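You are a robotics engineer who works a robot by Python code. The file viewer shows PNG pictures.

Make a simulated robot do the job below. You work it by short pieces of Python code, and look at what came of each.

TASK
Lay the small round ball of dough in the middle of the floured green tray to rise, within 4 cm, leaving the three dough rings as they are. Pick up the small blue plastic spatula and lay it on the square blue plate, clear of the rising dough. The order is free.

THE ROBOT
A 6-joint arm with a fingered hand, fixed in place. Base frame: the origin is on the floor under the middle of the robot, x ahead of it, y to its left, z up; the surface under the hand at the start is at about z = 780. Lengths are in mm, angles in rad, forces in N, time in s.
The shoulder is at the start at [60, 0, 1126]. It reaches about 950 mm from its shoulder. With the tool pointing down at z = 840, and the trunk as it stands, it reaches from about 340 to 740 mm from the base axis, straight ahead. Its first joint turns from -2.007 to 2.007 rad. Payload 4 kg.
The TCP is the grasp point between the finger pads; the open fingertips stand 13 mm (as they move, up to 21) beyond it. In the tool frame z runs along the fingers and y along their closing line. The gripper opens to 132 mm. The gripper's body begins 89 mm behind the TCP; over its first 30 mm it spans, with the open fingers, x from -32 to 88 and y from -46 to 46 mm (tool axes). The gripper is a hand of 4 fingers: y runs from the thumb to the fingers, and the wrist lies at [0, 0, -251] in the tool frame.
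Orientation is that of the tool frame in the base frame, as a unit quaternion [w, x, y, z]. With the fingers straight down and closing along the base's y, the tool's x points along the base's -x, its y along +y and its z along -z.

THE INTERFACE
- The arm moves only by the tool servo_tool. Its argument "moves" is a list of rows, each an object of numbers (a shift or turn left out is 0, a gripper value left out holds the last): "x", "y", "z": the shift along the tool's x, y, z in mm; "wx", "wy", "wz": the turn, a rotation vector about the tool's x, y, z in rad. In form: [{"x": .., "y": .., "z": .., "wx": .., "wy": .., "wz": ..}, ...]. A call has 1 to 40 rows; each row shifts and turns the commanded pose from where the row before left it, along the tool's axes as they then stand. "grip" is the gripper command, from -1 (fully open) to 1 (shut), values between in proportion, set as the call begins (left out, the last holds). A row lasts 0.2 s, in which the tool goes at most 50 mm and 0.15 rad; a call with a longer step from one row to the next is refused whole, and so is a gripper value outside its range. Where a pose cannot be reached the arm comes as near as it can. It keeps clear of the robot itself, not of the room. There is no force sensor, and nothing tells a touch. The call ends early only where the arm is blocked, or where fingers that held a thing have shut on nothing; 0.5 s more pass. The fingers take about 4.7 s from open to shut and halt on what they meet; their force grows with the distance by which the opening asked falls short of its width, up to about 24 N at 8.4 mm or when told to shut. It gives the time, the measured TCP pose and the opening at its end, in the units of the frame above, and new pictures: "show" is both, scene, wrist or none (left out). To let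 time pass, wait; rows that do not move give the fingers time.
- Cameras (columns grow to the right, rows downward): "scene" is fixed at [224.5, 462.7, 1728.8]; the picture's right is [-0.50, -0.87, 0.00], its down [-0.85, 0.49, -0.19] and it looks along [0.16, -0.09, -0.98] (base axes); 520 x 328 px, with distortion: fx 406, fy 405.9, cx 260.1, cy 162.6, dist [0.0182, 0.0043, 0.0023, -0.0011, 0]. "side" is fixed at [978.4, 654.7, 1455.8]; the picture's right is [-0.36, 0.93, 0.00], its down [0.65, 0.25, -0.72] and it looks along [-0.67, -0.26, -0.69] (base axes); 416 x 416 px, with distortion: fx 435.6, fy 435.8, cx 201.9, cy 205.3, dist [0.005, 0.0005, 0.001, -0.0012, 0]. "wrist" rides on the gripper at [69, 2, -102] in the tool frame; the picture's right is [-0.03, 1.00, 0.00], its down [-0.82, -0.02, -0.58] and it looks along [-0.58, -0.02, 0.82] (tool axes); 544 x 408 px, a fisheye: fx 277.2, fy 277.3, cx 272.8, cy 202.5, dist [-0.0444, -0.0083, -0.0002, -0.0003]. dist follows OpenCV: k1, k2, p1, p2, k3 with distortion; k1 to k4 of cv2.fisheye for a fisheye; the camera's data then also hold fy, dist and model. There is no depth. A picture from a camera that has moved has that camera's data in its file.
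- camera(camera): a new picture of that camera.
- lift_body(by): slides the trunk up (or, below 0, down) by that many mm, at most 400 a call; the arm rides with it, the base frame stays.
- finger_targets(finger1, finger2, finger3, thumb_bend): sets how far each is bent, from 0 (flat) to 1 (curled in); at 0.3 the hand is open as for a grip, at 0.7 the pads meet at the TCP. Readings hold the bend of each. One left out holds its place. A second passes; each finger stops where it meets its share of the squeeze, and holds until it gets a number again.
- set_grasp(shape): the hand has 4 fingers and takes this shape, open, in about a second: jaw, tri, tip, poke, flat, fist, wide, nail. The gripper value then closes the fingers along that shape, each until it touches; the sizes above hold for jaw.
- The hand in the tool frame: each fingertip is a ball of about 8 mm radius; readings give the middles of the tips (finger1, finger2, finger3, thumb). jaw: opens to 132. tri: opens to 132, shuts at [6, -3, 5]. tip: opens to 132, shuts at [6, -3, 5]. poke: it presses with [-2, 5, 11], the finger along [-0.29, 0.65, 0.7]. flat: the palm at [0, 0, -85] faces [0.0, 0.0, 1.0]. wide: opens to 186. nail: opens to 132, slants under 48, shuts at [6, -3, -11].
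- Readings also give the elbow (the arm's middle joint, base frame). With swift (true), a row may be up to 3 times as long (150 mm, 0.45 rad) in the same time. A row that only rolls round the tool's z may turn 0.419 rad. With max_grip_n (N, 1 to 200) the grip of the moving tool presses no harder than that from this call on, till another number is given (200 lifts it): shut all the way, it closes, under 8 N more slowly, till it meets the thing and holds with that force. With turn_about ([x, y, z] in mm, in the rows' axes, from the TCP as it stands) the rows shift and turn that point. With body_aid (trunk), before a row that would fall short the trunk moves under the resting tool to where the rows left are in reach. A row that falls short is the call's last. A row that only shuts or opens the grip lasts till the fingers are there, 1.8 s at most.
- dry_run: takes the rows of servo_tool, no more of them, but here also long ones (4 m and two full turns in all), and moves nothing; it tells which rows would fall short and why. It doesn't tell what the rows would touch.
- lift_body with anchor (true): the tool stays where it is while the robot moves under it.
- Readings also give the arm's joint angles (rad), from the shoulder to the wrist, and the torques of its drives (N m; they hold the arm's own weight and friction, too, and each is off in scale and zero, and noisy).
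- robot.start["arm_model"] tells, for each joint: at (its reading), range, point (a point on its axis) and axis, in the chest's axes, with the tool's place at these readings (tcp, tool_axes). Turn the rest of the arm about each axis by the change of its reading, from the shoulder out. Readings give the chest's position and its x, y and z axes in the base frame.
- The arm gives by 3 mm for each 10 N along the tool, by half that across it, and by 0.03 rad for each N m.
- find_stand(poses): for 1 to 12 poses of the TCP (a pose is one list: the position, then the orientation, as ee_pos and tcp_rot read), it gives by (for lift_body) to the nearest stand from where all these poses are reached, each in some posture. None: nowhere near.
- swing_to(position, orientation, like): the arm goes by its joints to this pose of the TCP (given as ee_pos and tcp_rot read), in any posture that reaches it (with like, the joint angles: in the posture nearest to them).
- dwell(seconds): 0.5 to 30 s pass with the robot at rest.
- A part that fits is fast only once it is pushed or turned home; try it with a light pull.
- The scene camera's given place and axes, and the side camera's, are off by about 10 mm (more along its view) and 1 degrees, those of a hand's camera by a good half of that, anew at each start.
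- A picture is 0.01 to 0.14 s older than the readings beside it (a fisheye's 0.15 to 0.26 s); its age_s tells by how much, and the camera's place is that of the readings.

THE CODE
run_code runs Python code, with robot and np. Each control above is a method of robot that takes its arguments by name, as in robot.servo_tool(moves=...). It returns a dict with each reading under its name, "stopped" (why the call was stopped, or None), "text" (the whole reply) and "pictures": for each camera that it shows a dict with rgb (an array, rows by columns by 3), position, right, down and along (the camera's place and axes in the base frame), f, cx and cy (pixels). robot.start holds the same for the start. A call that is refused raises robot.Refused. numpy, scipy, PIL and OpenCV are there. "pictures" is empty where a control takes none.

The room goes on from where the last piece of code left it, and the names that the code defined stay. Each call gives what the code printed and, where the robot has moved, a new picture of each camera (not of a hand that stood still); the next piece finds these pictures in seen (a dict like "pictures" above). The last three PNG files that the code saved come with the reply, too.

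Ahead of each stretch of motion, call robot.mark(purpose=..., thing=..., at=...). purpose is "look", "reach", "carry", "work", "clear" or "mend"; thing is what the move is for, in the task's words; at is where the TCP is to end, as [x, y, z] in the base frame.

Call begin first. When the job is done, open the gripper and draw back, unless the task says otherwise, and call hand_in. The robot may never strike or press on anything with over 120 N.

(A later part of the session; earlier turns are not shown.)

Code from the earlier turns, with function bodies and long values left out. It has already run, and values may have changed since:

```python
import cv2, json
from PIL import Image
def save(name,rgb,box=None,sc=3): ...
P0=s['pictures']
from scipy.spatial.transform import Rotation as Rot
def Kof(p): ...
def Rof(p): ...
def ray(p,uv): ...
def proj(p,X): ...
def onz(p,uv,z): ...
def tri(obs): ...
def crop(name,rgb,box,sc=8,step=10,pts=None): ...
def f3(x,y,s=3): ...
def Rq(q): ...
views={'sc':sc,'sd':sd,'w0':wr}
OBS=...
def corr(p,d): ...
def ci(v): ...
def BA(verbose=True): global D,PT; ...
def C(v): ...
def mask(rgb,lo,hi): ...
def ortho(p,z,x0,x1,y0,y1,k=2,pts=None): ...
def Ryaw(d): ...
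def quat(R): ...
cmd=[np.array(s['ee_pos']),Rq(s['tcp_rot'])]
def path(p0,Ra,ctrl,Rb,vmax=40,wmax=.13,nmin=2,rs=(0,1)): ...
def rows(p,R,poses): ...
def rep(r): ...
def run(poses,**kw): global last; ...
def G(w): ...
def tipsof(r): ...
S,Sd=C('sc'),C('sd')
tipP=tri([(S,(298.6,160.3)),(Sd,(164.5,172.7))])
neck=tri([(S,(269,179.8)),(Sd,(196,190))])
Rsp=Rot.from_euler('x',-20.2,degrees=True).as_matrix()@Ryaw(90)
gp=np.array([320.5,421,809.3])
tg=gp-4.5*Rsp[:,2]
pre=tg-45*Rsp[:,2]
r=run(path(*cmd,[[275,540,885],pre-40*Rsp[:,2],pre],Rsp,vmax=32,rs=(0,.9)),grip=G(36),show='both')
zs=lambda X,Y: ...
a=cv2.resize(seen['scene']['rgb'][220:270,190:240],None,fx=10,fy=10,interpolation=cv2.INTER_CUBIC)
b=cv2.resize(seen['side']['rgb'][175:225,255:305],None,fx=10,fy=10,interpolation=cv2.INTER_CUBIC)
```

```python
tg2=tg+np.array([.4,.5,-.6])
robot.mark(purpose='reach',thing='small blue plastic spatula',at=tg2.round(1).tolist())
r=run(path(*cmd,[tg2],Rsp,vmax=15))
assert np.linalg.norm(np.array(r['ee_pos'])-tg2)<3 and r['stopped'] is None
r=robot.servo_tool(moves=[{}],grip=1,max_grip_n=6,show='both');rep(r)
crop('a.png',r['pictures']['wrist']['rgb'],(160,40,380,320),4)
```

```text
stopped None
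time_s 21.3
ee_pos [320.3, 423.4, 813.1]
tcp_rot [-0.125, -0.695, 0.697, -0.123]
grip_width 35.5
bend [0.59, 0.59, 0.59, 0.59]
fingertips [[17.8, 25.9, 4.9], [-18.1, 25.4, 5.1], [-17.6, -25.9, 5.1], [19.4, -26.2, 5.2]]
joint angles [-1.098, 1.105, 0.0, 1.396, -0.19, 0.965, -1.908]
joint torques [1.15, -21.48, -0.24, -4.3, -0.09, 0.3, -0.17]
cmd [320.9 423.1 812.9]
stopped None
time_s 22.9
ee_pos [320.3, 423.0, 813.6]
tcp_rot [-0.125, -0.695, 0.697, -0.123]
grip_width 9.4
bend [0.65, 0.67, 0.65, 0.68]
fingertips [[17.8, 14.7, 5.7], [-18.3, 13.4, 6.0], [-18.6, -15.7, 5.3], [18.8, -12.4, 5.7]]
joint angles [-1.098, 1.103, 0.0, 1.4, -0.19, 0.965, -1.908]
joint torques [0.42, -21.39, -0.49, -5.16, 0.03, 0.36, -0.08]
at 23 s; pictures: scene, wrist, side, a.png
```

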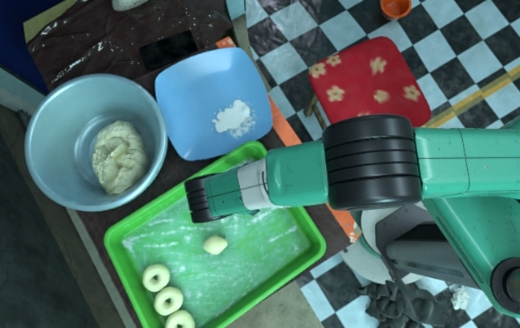

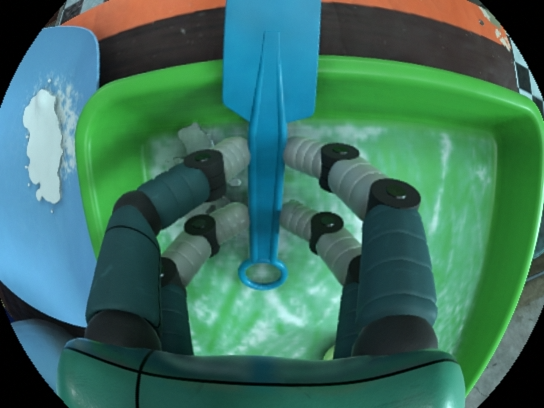

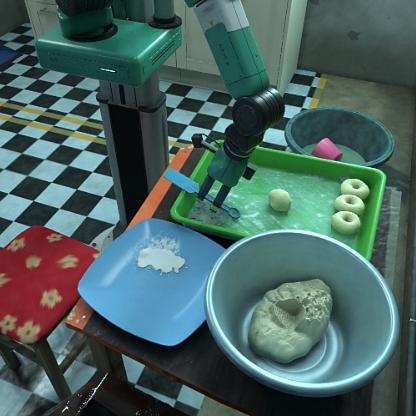

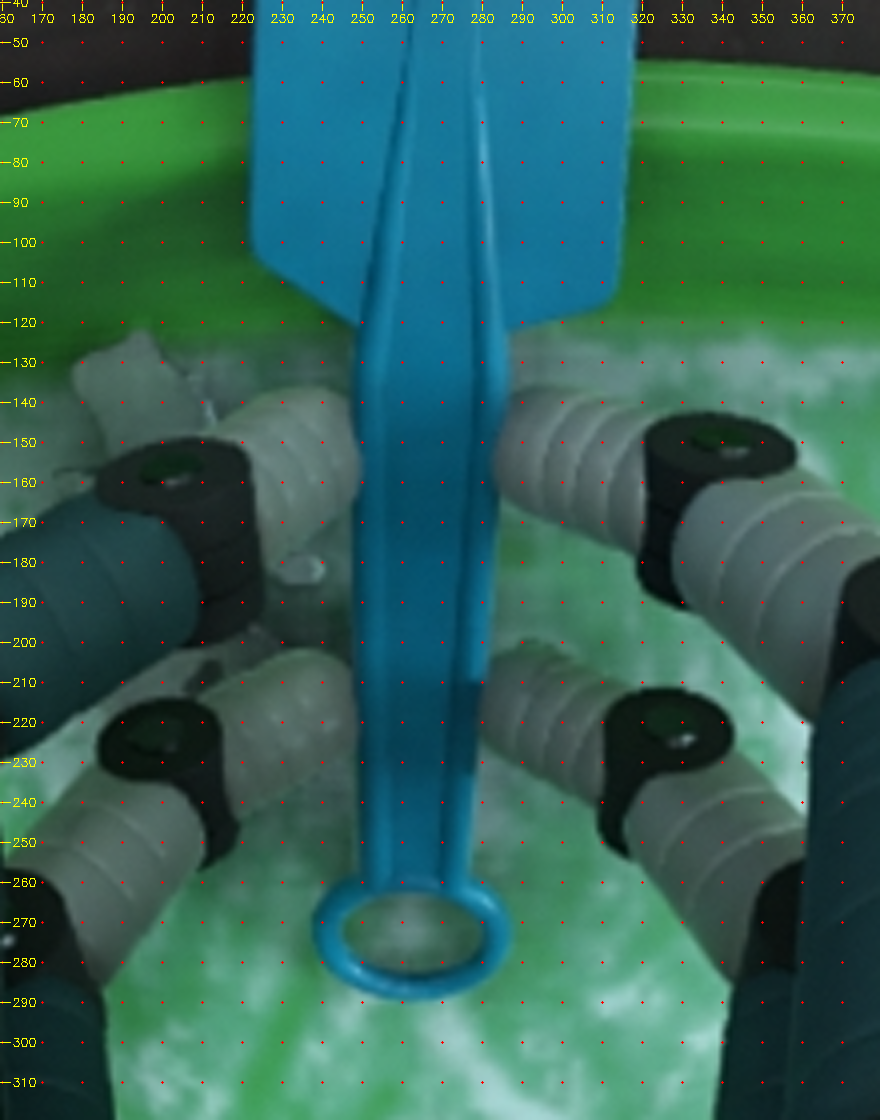

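```python
views['w6']=seen['wrist'];views['sd6']=seen['side'];views['sc6']=seen['scene'];r6=r
def spat(p,R): return [p+R@np.array(v) for v in([-79,0,4.5],[114,17,4.5],[114,-17,4.5],[38,19,4.5],[38,-19,4.5],[0,0,4.5])]
Rpl=Ryaw(80);pc=np.array([566,407,798.5]);pl=pc-17.5*Rpl[:,0];print(pl)
Image.fromarray(np.hstack([ortho(C(v),807.5,400,720,250,570,2,pts=spat(pl,Rpl)) for v in('sc3','sd6')])).save('a.png')
Image.fromarray(np.hstack([ortho(C(v),895,400,760,470,850,1.5) for v in('sc3','sd6')])).save('b.png')
ps=path(*cmd,[cmd[0]+[0,15,125],[440,415,900],[pl[0],pl[1],960],[pl[0],pl[1],822]],Rpl,vmax=32,rs=(.08,.8))
for p,R in ps:
    sp=np.array(spat(p,R));print(p.round(0),'low',sp[:,2].min().round(0),'bowl',(np.hypot(sp[:,0]-580,sp[:,1]-660)-150).min().round(0))
print(robot.dry_run(moves=rows(*cmd,ps))['text'])
```

```text
[569.03884311 424.23413568 798.5       ]
[321. 424. 820.] low 788.0 bowl 156.0
[322. 425. 831.] low 800.0 bowl 155.0
[325. 427. 847.] low 816.0 bowl 151.0
[333. 428. 866.] low 837.0 bowl 142.0
[349. 428. 884.] low 857.0 bowl 128.0
[372. 427. 898.] low 874.0 bowl 108.0
[399. 426. 907.] low 887.0 bowl 86.0
[429. 425. 913.] low 895.0 bowl 64.0
[460. 424. 915.] low 900.0 bowl 44.0
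[491. 423. 913.] low 902.0 bowl 28.0
[519. 423. 907.] low 898.0 bowl 17.0
[542. 423. 893.] low 888.0 bowl 11.0
[558. 424. 875.] low 871.0 bowl 9.0
[565. 424. 856.] low 852.0 bowl 8.0
[568. 424. 840.] low 836.0 bowl 8.0
[569. 424. 829.] low 824.0 bowl 8.0
[569. 424. 822.] low 818.0 bowl 8.0
every row is in reach
fingertips at the last pose, as now bent (base frame): [[551.0, 410.0, 817.0], [559.0, 445.0, 817.0], [587.0, 440.0, 818.0], [578.0, 404.0, 817.0]]
at 23 s; pictures: scene, wrist, side, a.png, b.png
```

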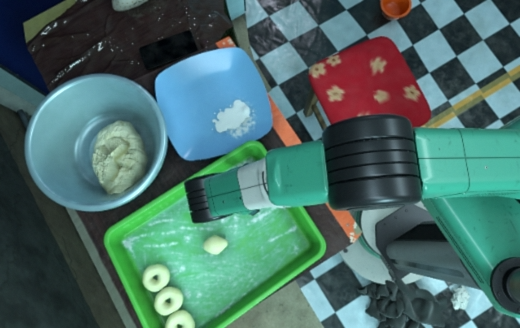

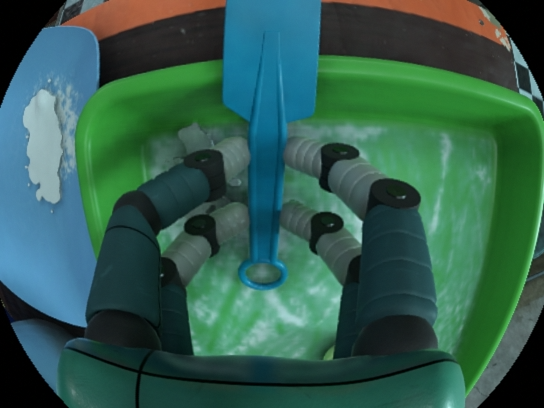

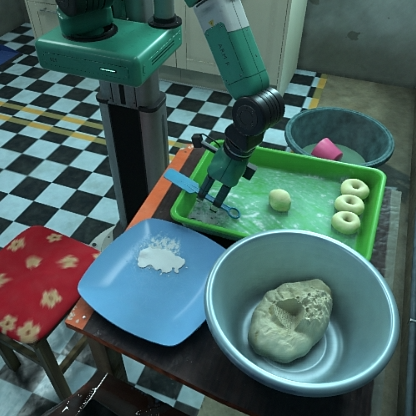

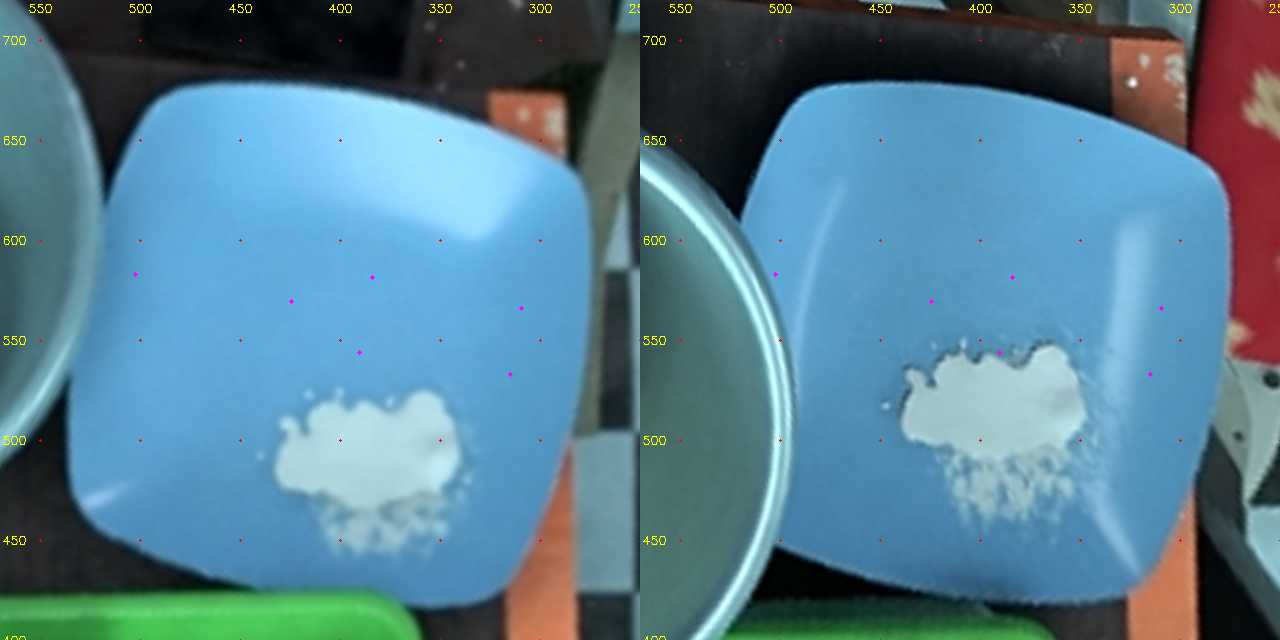

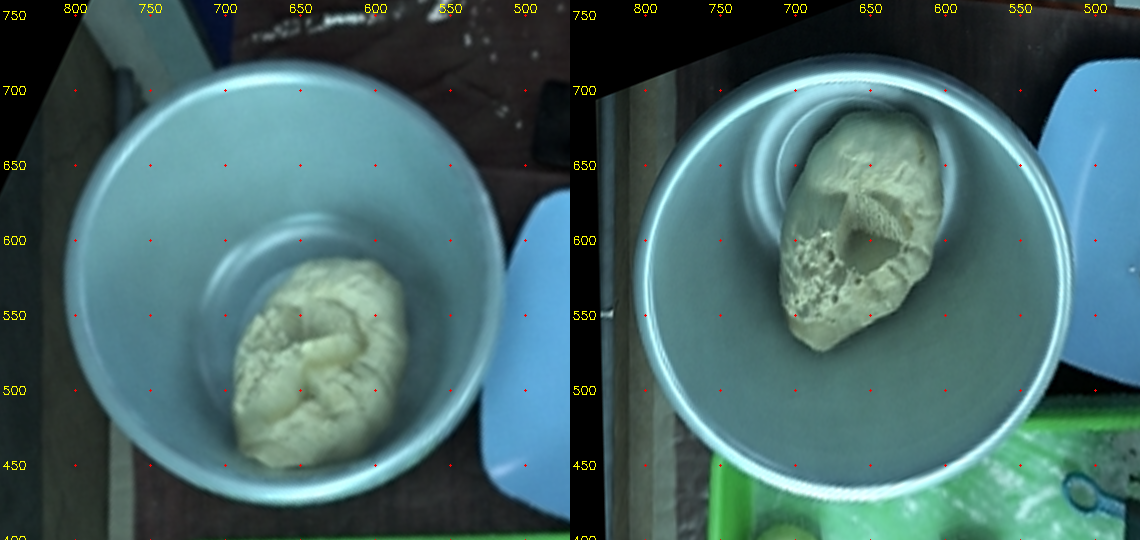

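```python
pc=np.array([565,401.5,798.5]);pl=pc-17.5*Rpl[:,0]
ps=path(*cmd,[cmd[0]+[0,15,125],[440,385,890],[pl[0]-5,365,935],[pl[0],pl[1]-2,816]],Rpl,vmax=30,rs=(.08,.8))
for p,R in ps:
    sp=np.array(spat(p,R));print(p.round(0),'low',sp[:,2].min().round(0),'bowl',(np.hypot(sp[:,0]-573,sp[:,1]-661)-146).min().round(0))
robot.mark(purpose='carry',thing='small blue plastic spatula',at=pl.round(1).tolist())
r=run(ps,show='both')
```

```text
[321. 424. 819.] low 788.0 bowl 155.0
[322. 425. 829.] low 798.0 bowl 154.0
[324. 425. 844.] low 812.0 bowl 151.0
[331. 425. 861.] low 831.0 bowl 145.0
[344. 422. 877.] low 850.0 bowl 134.0
[364. 417. 890.] low 866.0 bowl 120.0
[388. 411. 898.] low 876.0 bowl 105.0
[415. 404. 903.] low 884.0 bowl 90.0
[443. 397. 904.] low 888.0 bowl 77.0
[471. 392. 902.] low 889.0 bowl 66.0
[499. 389. 897.] low 888.0 bowl 58.0
[524. 389. 889.] low 882.0 bowl 52.0
[544. 392. 876.] low 871.0 bowl 46.0
[557. 398. 860.] low 855.0 bowl 39.0
[564. 405. 844.] low 840.0 bowl 33.0
[567. 410. 831.] low 827.0 bowl 27.0
[568. 414. 822.] low 817.0 bowl 23.0
[568. 417. 816.] low 812.0 bowl 21.0
stopped None
time_s 26.9
ee_pos [567.5, 416.9, 816.7]
tcp_rot [-0.001, -0.641, 0.768, 0.0]
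grip_width 9.3
bend [0.65, 0.67, 0.65, 0.68]
fingertips [[17.8, 14.7, 5.7], [-18.3, 13.4, 6.0], [-18.6, -15.7, 5.3], [18.8, -12.4, 5.7]]
joint angles [-0.689, 1.29, 0.0, 0.85, 0.0, 1.002, -2.276]
joint torques [0.54, -24.06, -0.71, -6.27, 0.13, -0.02, 0.0]
cmd [568.  416.7 816. ]
at 27 s; pictures: scene, wrist, side
```

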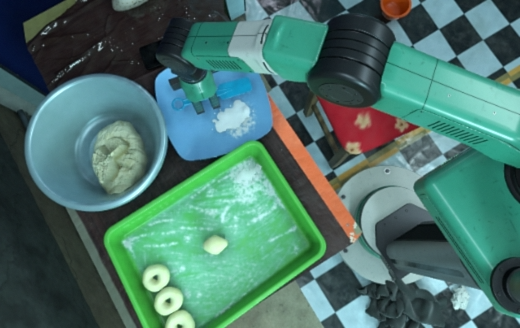

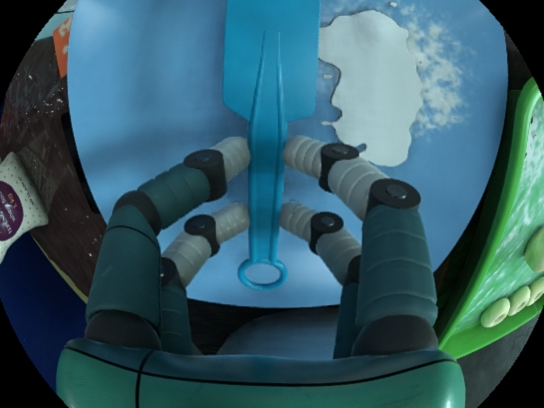

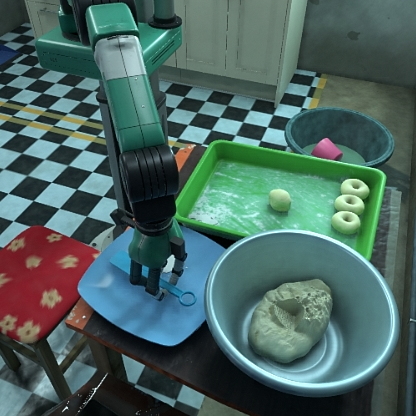

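```python
views['w7']=seen['wrist'];views['sd7']=seen['side'];views['sc7']=seen['scene']
r=run(path(*cmd,[[pl[0],pl[1],798.3]],Rpl,vmax=7),show='both')
w=r['pictures']['wrist']['rgb']
crop('a.png',np.hstack([views['w7']['rgb'][:320,190:340],w[:320,190:340]]),(0,0,300,320),4)
crop('b.png',robot.camera(camera='side')['pictures']['side']['rgb'],(70,210,230,350),7)
```

```text
stopped None
time_s 28.0
ee_pos [567.4, 419.4, 799.2]
tcp_rot [-0.001, -0.641, 0.768, 0.0]
grip_width 9.3
bend [0.65, 0.67, 0.65, 0.68]
fingertips [[17.8, 14.7, 5.7], [-18.3, 13.4, 6.0], [-18.6, -15.7, 5.3], [18.8, -12.4, 5.7]]
joint angles [-0.689, 1.328, 0.0, 0.824, 0.0, 0.99, -2.274]
joint torques [1.07, -23.2, -0.78, -6.75, -0.06, -0.05, 0.08]
cmd [568.  418.7 798.3]
at 28 s; pictures: scene, wrist, side, a.png, b.png
```

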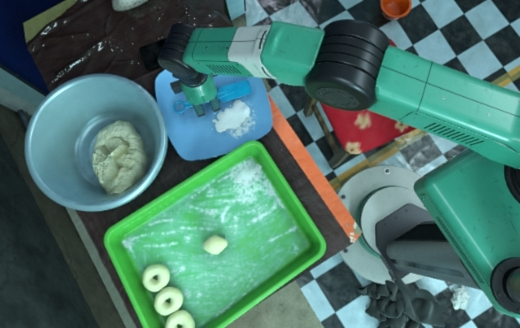

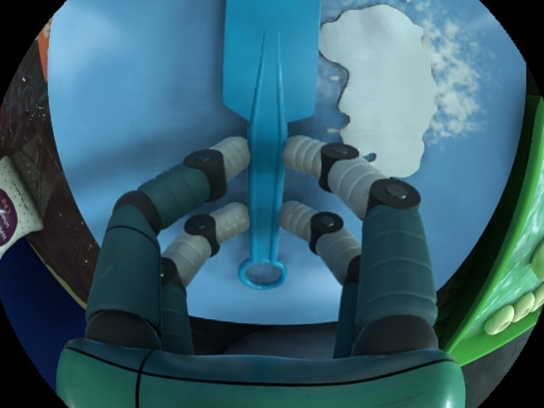

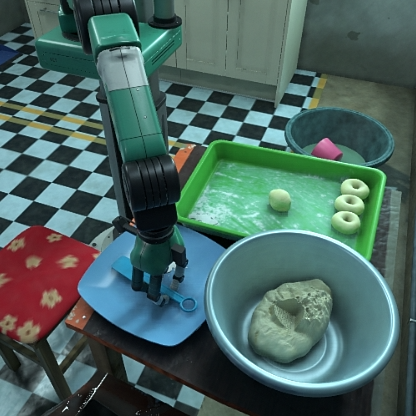

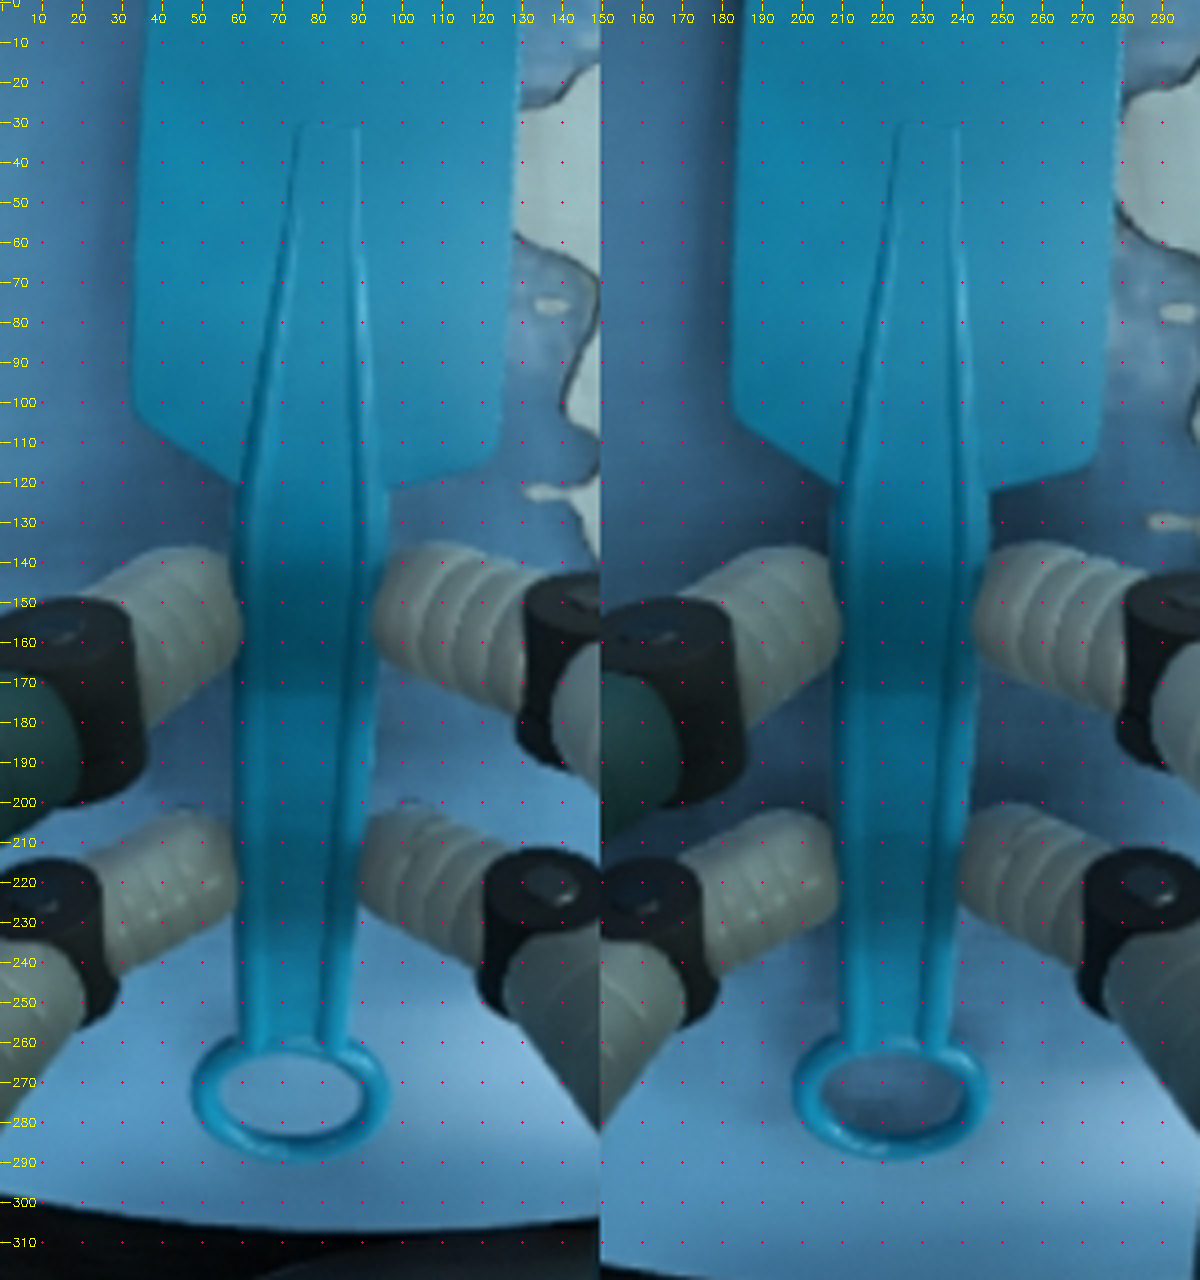

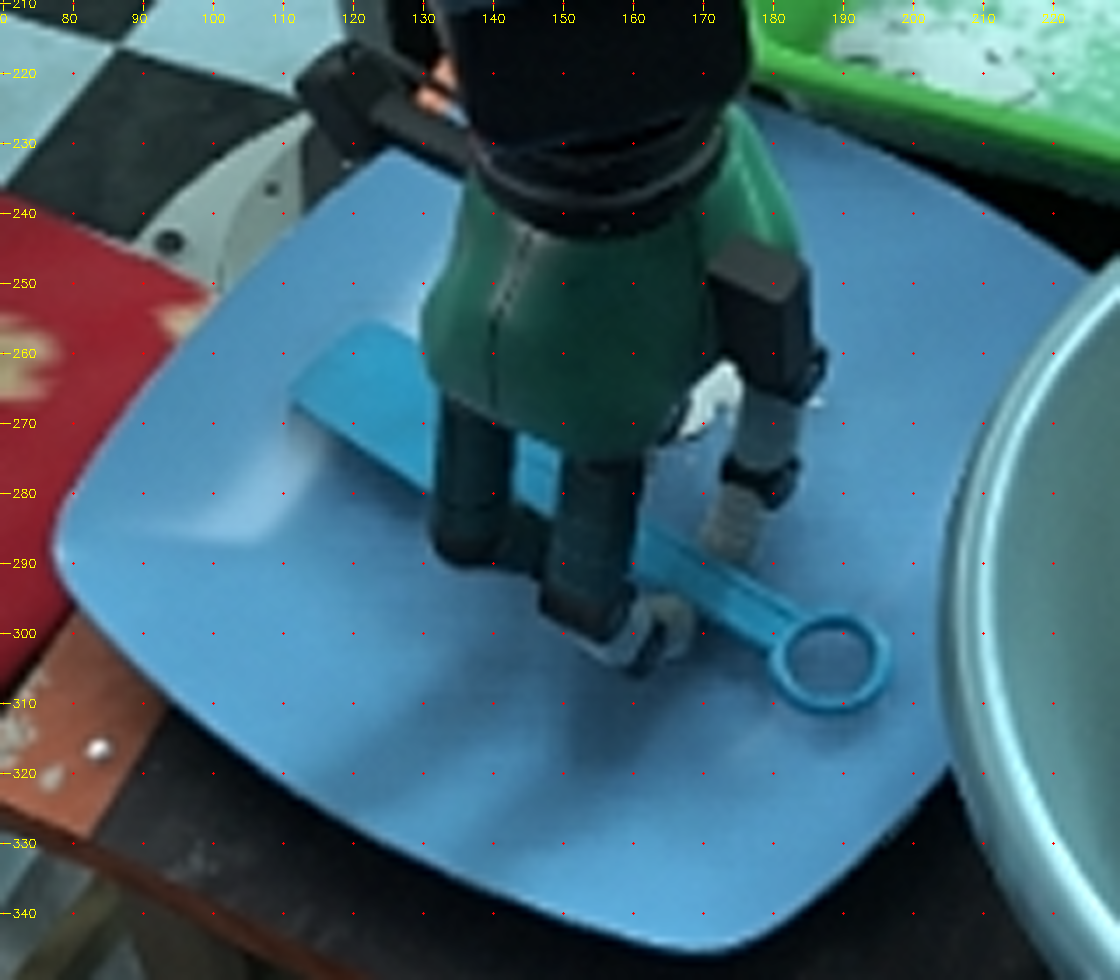

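```python
end=np.array([520,350,990.])
robot.mark(purpose='clear',thing='small blue plastic spatula',at=end.tolist())
p=cmd[0]+[0,0,-1.5]
r=run([(p,Rpl)]*4,grip=G(40),show='wrist')
save('a.png',r['pictures']['wrist']['rgb'],sc=2)
assert r['grip_width']>30
r=run(path(*cmd,[[p[0],p[1],900],end],Rpl,vmax=32))
```

```text
stopped None
time_s 29.3
ee_pos [568.6, 418.8, 797.5]
tcp_rot [-0.001, -0.641, 0.768, 0.0]
grip_width 42.5
bend [0.57, 0.57, 0.58, 0.57]
fingertips [[17.6, 29.8, 4.4], [-18.4, 30.2, 5.1], [-17.7, -27.9, 5.3], [19.0, -28.9, 4.6]]
joint angles [-0.689, 1.332, 0.0, 0.822, 0.0, 0.988, -2.274]
joint torques [0.63, -22.97, -0.24, -6.0, -0.02, -0.18, -0.01]
cmd [568.  418.7 796.8]
stopped None
time_s 32.4
ee_pos [517.7, 350.9, 989.8]
tcp_rot [-0.001, -0.641, 0.768, 0.0]
grip_width 41.3
bend [0.58, 0.58, 0.58, 0.57]
fingertips [[17.9, 28.4, 5.6], [-17.3, 27.8, 5.4], [-17.7, -27.9, 5.3], [19.0, -28.9, 4.6]]
joint angles [-0.653, 0.794, 0.0, 1.347, 0.0, 1.0, -2.311]
joint torques [0.17, -19.54, -0.32, -6.95, 0.06, 0.04, -0.02]
cmd [520. 350. 990.]
at 32 s; pictures: scene, wrist, side, a.png
```

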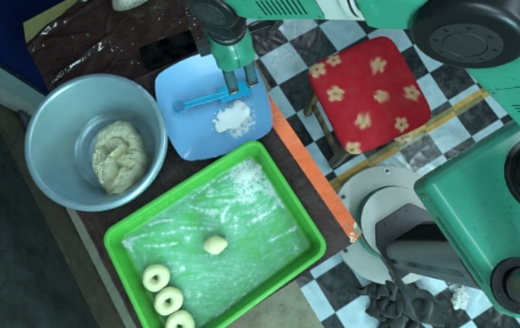

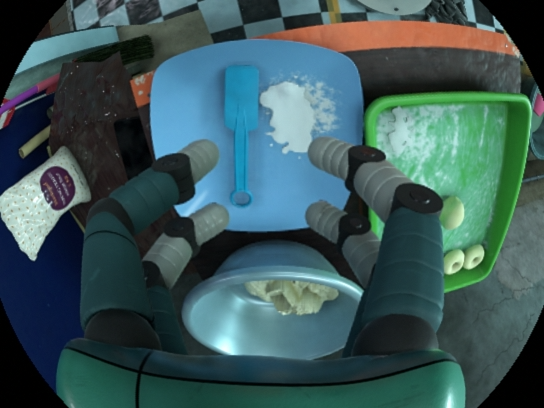

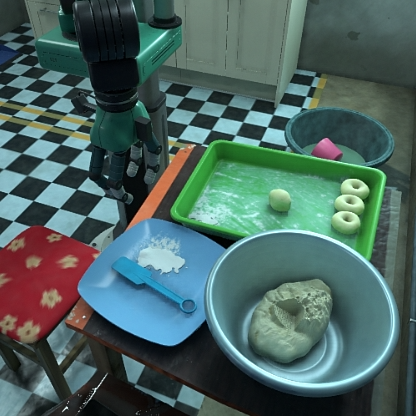

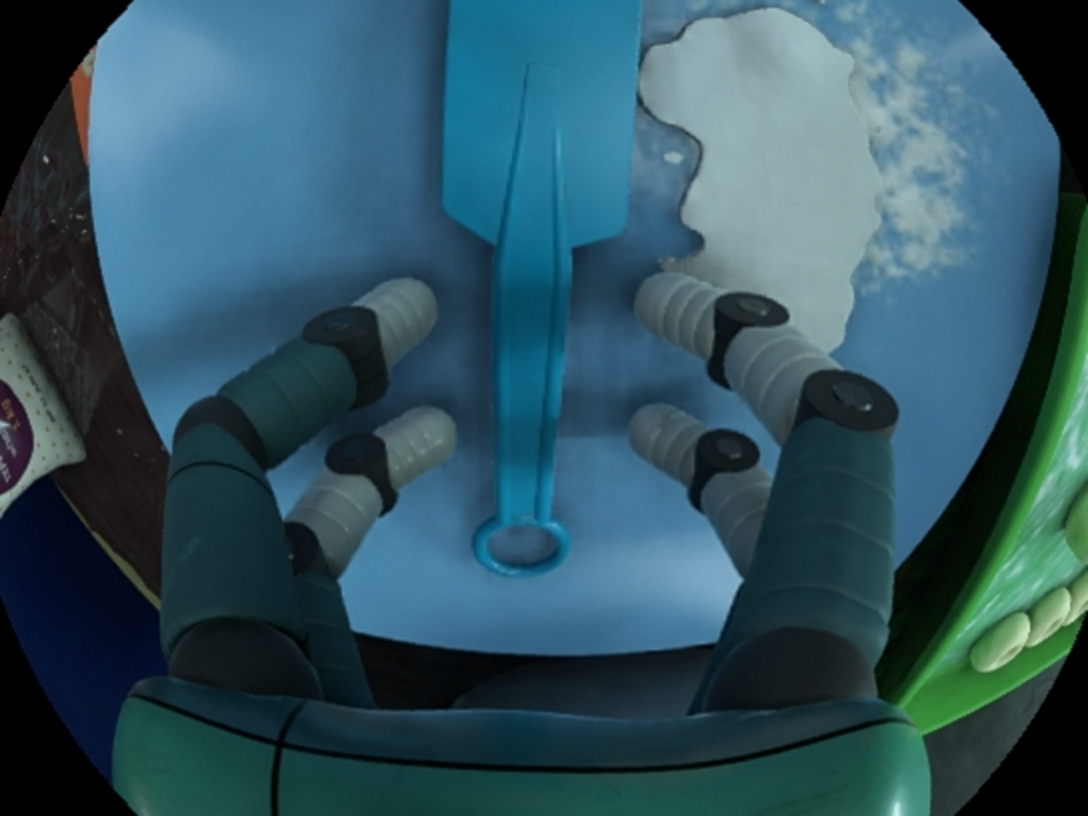

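```python
views['sd8']=seen['side'];views['sc8']=seen['scene']
b=tri([(C('sc8'),(215,244.5)),(C('sd8'),(279.5,200))]);print('ball',b)
m=mask(P0['scene']['rgb'],(50,90,60),(72,255,255));m[:, 335:]=0;m[:135]=0
m2=mask(P0['side']['rgb'],(50,90,60),(72,255,255));m2[:135]=0;m2[:,:165]=0;m2[265:]=0
pts=[]
for mm,v in((m,'sc'),(m2,'sd')):
    c=max(cv2.findContours(mm,cv2.RETR_EXTERNAL,cv2.CHAIN_APPROX_NONE)[0],key=cv2.contourArea)
    pts+=[onz(C(v),tuple(u),824)[:2] for u in cv2.convexHull(c)[:,0]]
rc=cv2.minAreaRect(np.array(pts,np.float32));print('tray',rc,'off',np.linalg.norm(b[0][:2]-rc[0]))
save('a.png',np.hstack([P0['side']['rgb'][120:,50:],seen['side']['rgb'][120:,50:]]),sc=2.2)
save('b.png',np.hstack([P0['scene']['rgb'][:,:350],seen['scene']['rgb'][:,:350]]),sc=2.2)
```

```text
ball (array([262. , 567.1, 799.5]), [0.2, 0.2])
tray ((262.43780517578125, 570.0482177734375), (313.8924255371094, 427.04937744140625), 1.325600028038025) off 2.9805471664701915
at 32 s; pictures: a.png, b.png
```

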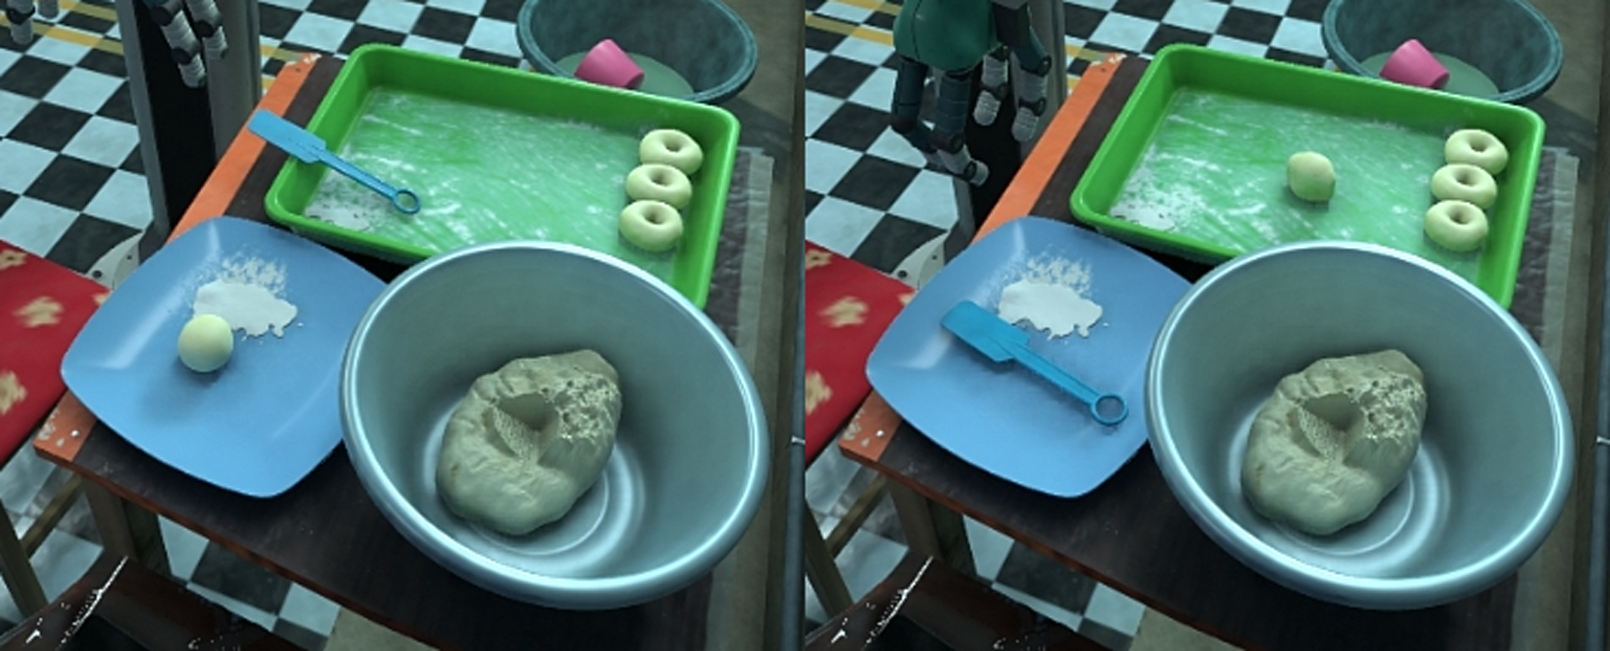

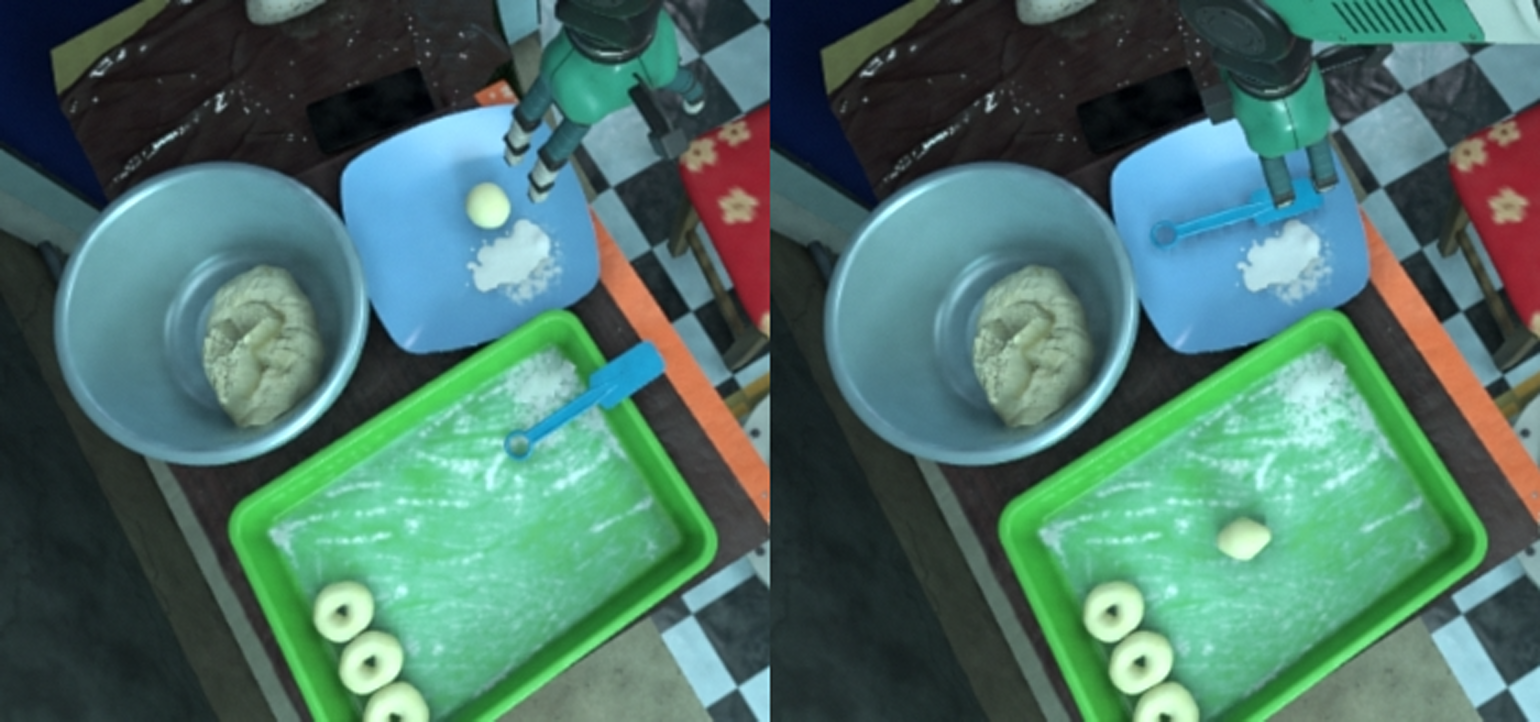

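Request:
hand_in()

```text
Handed in.
```

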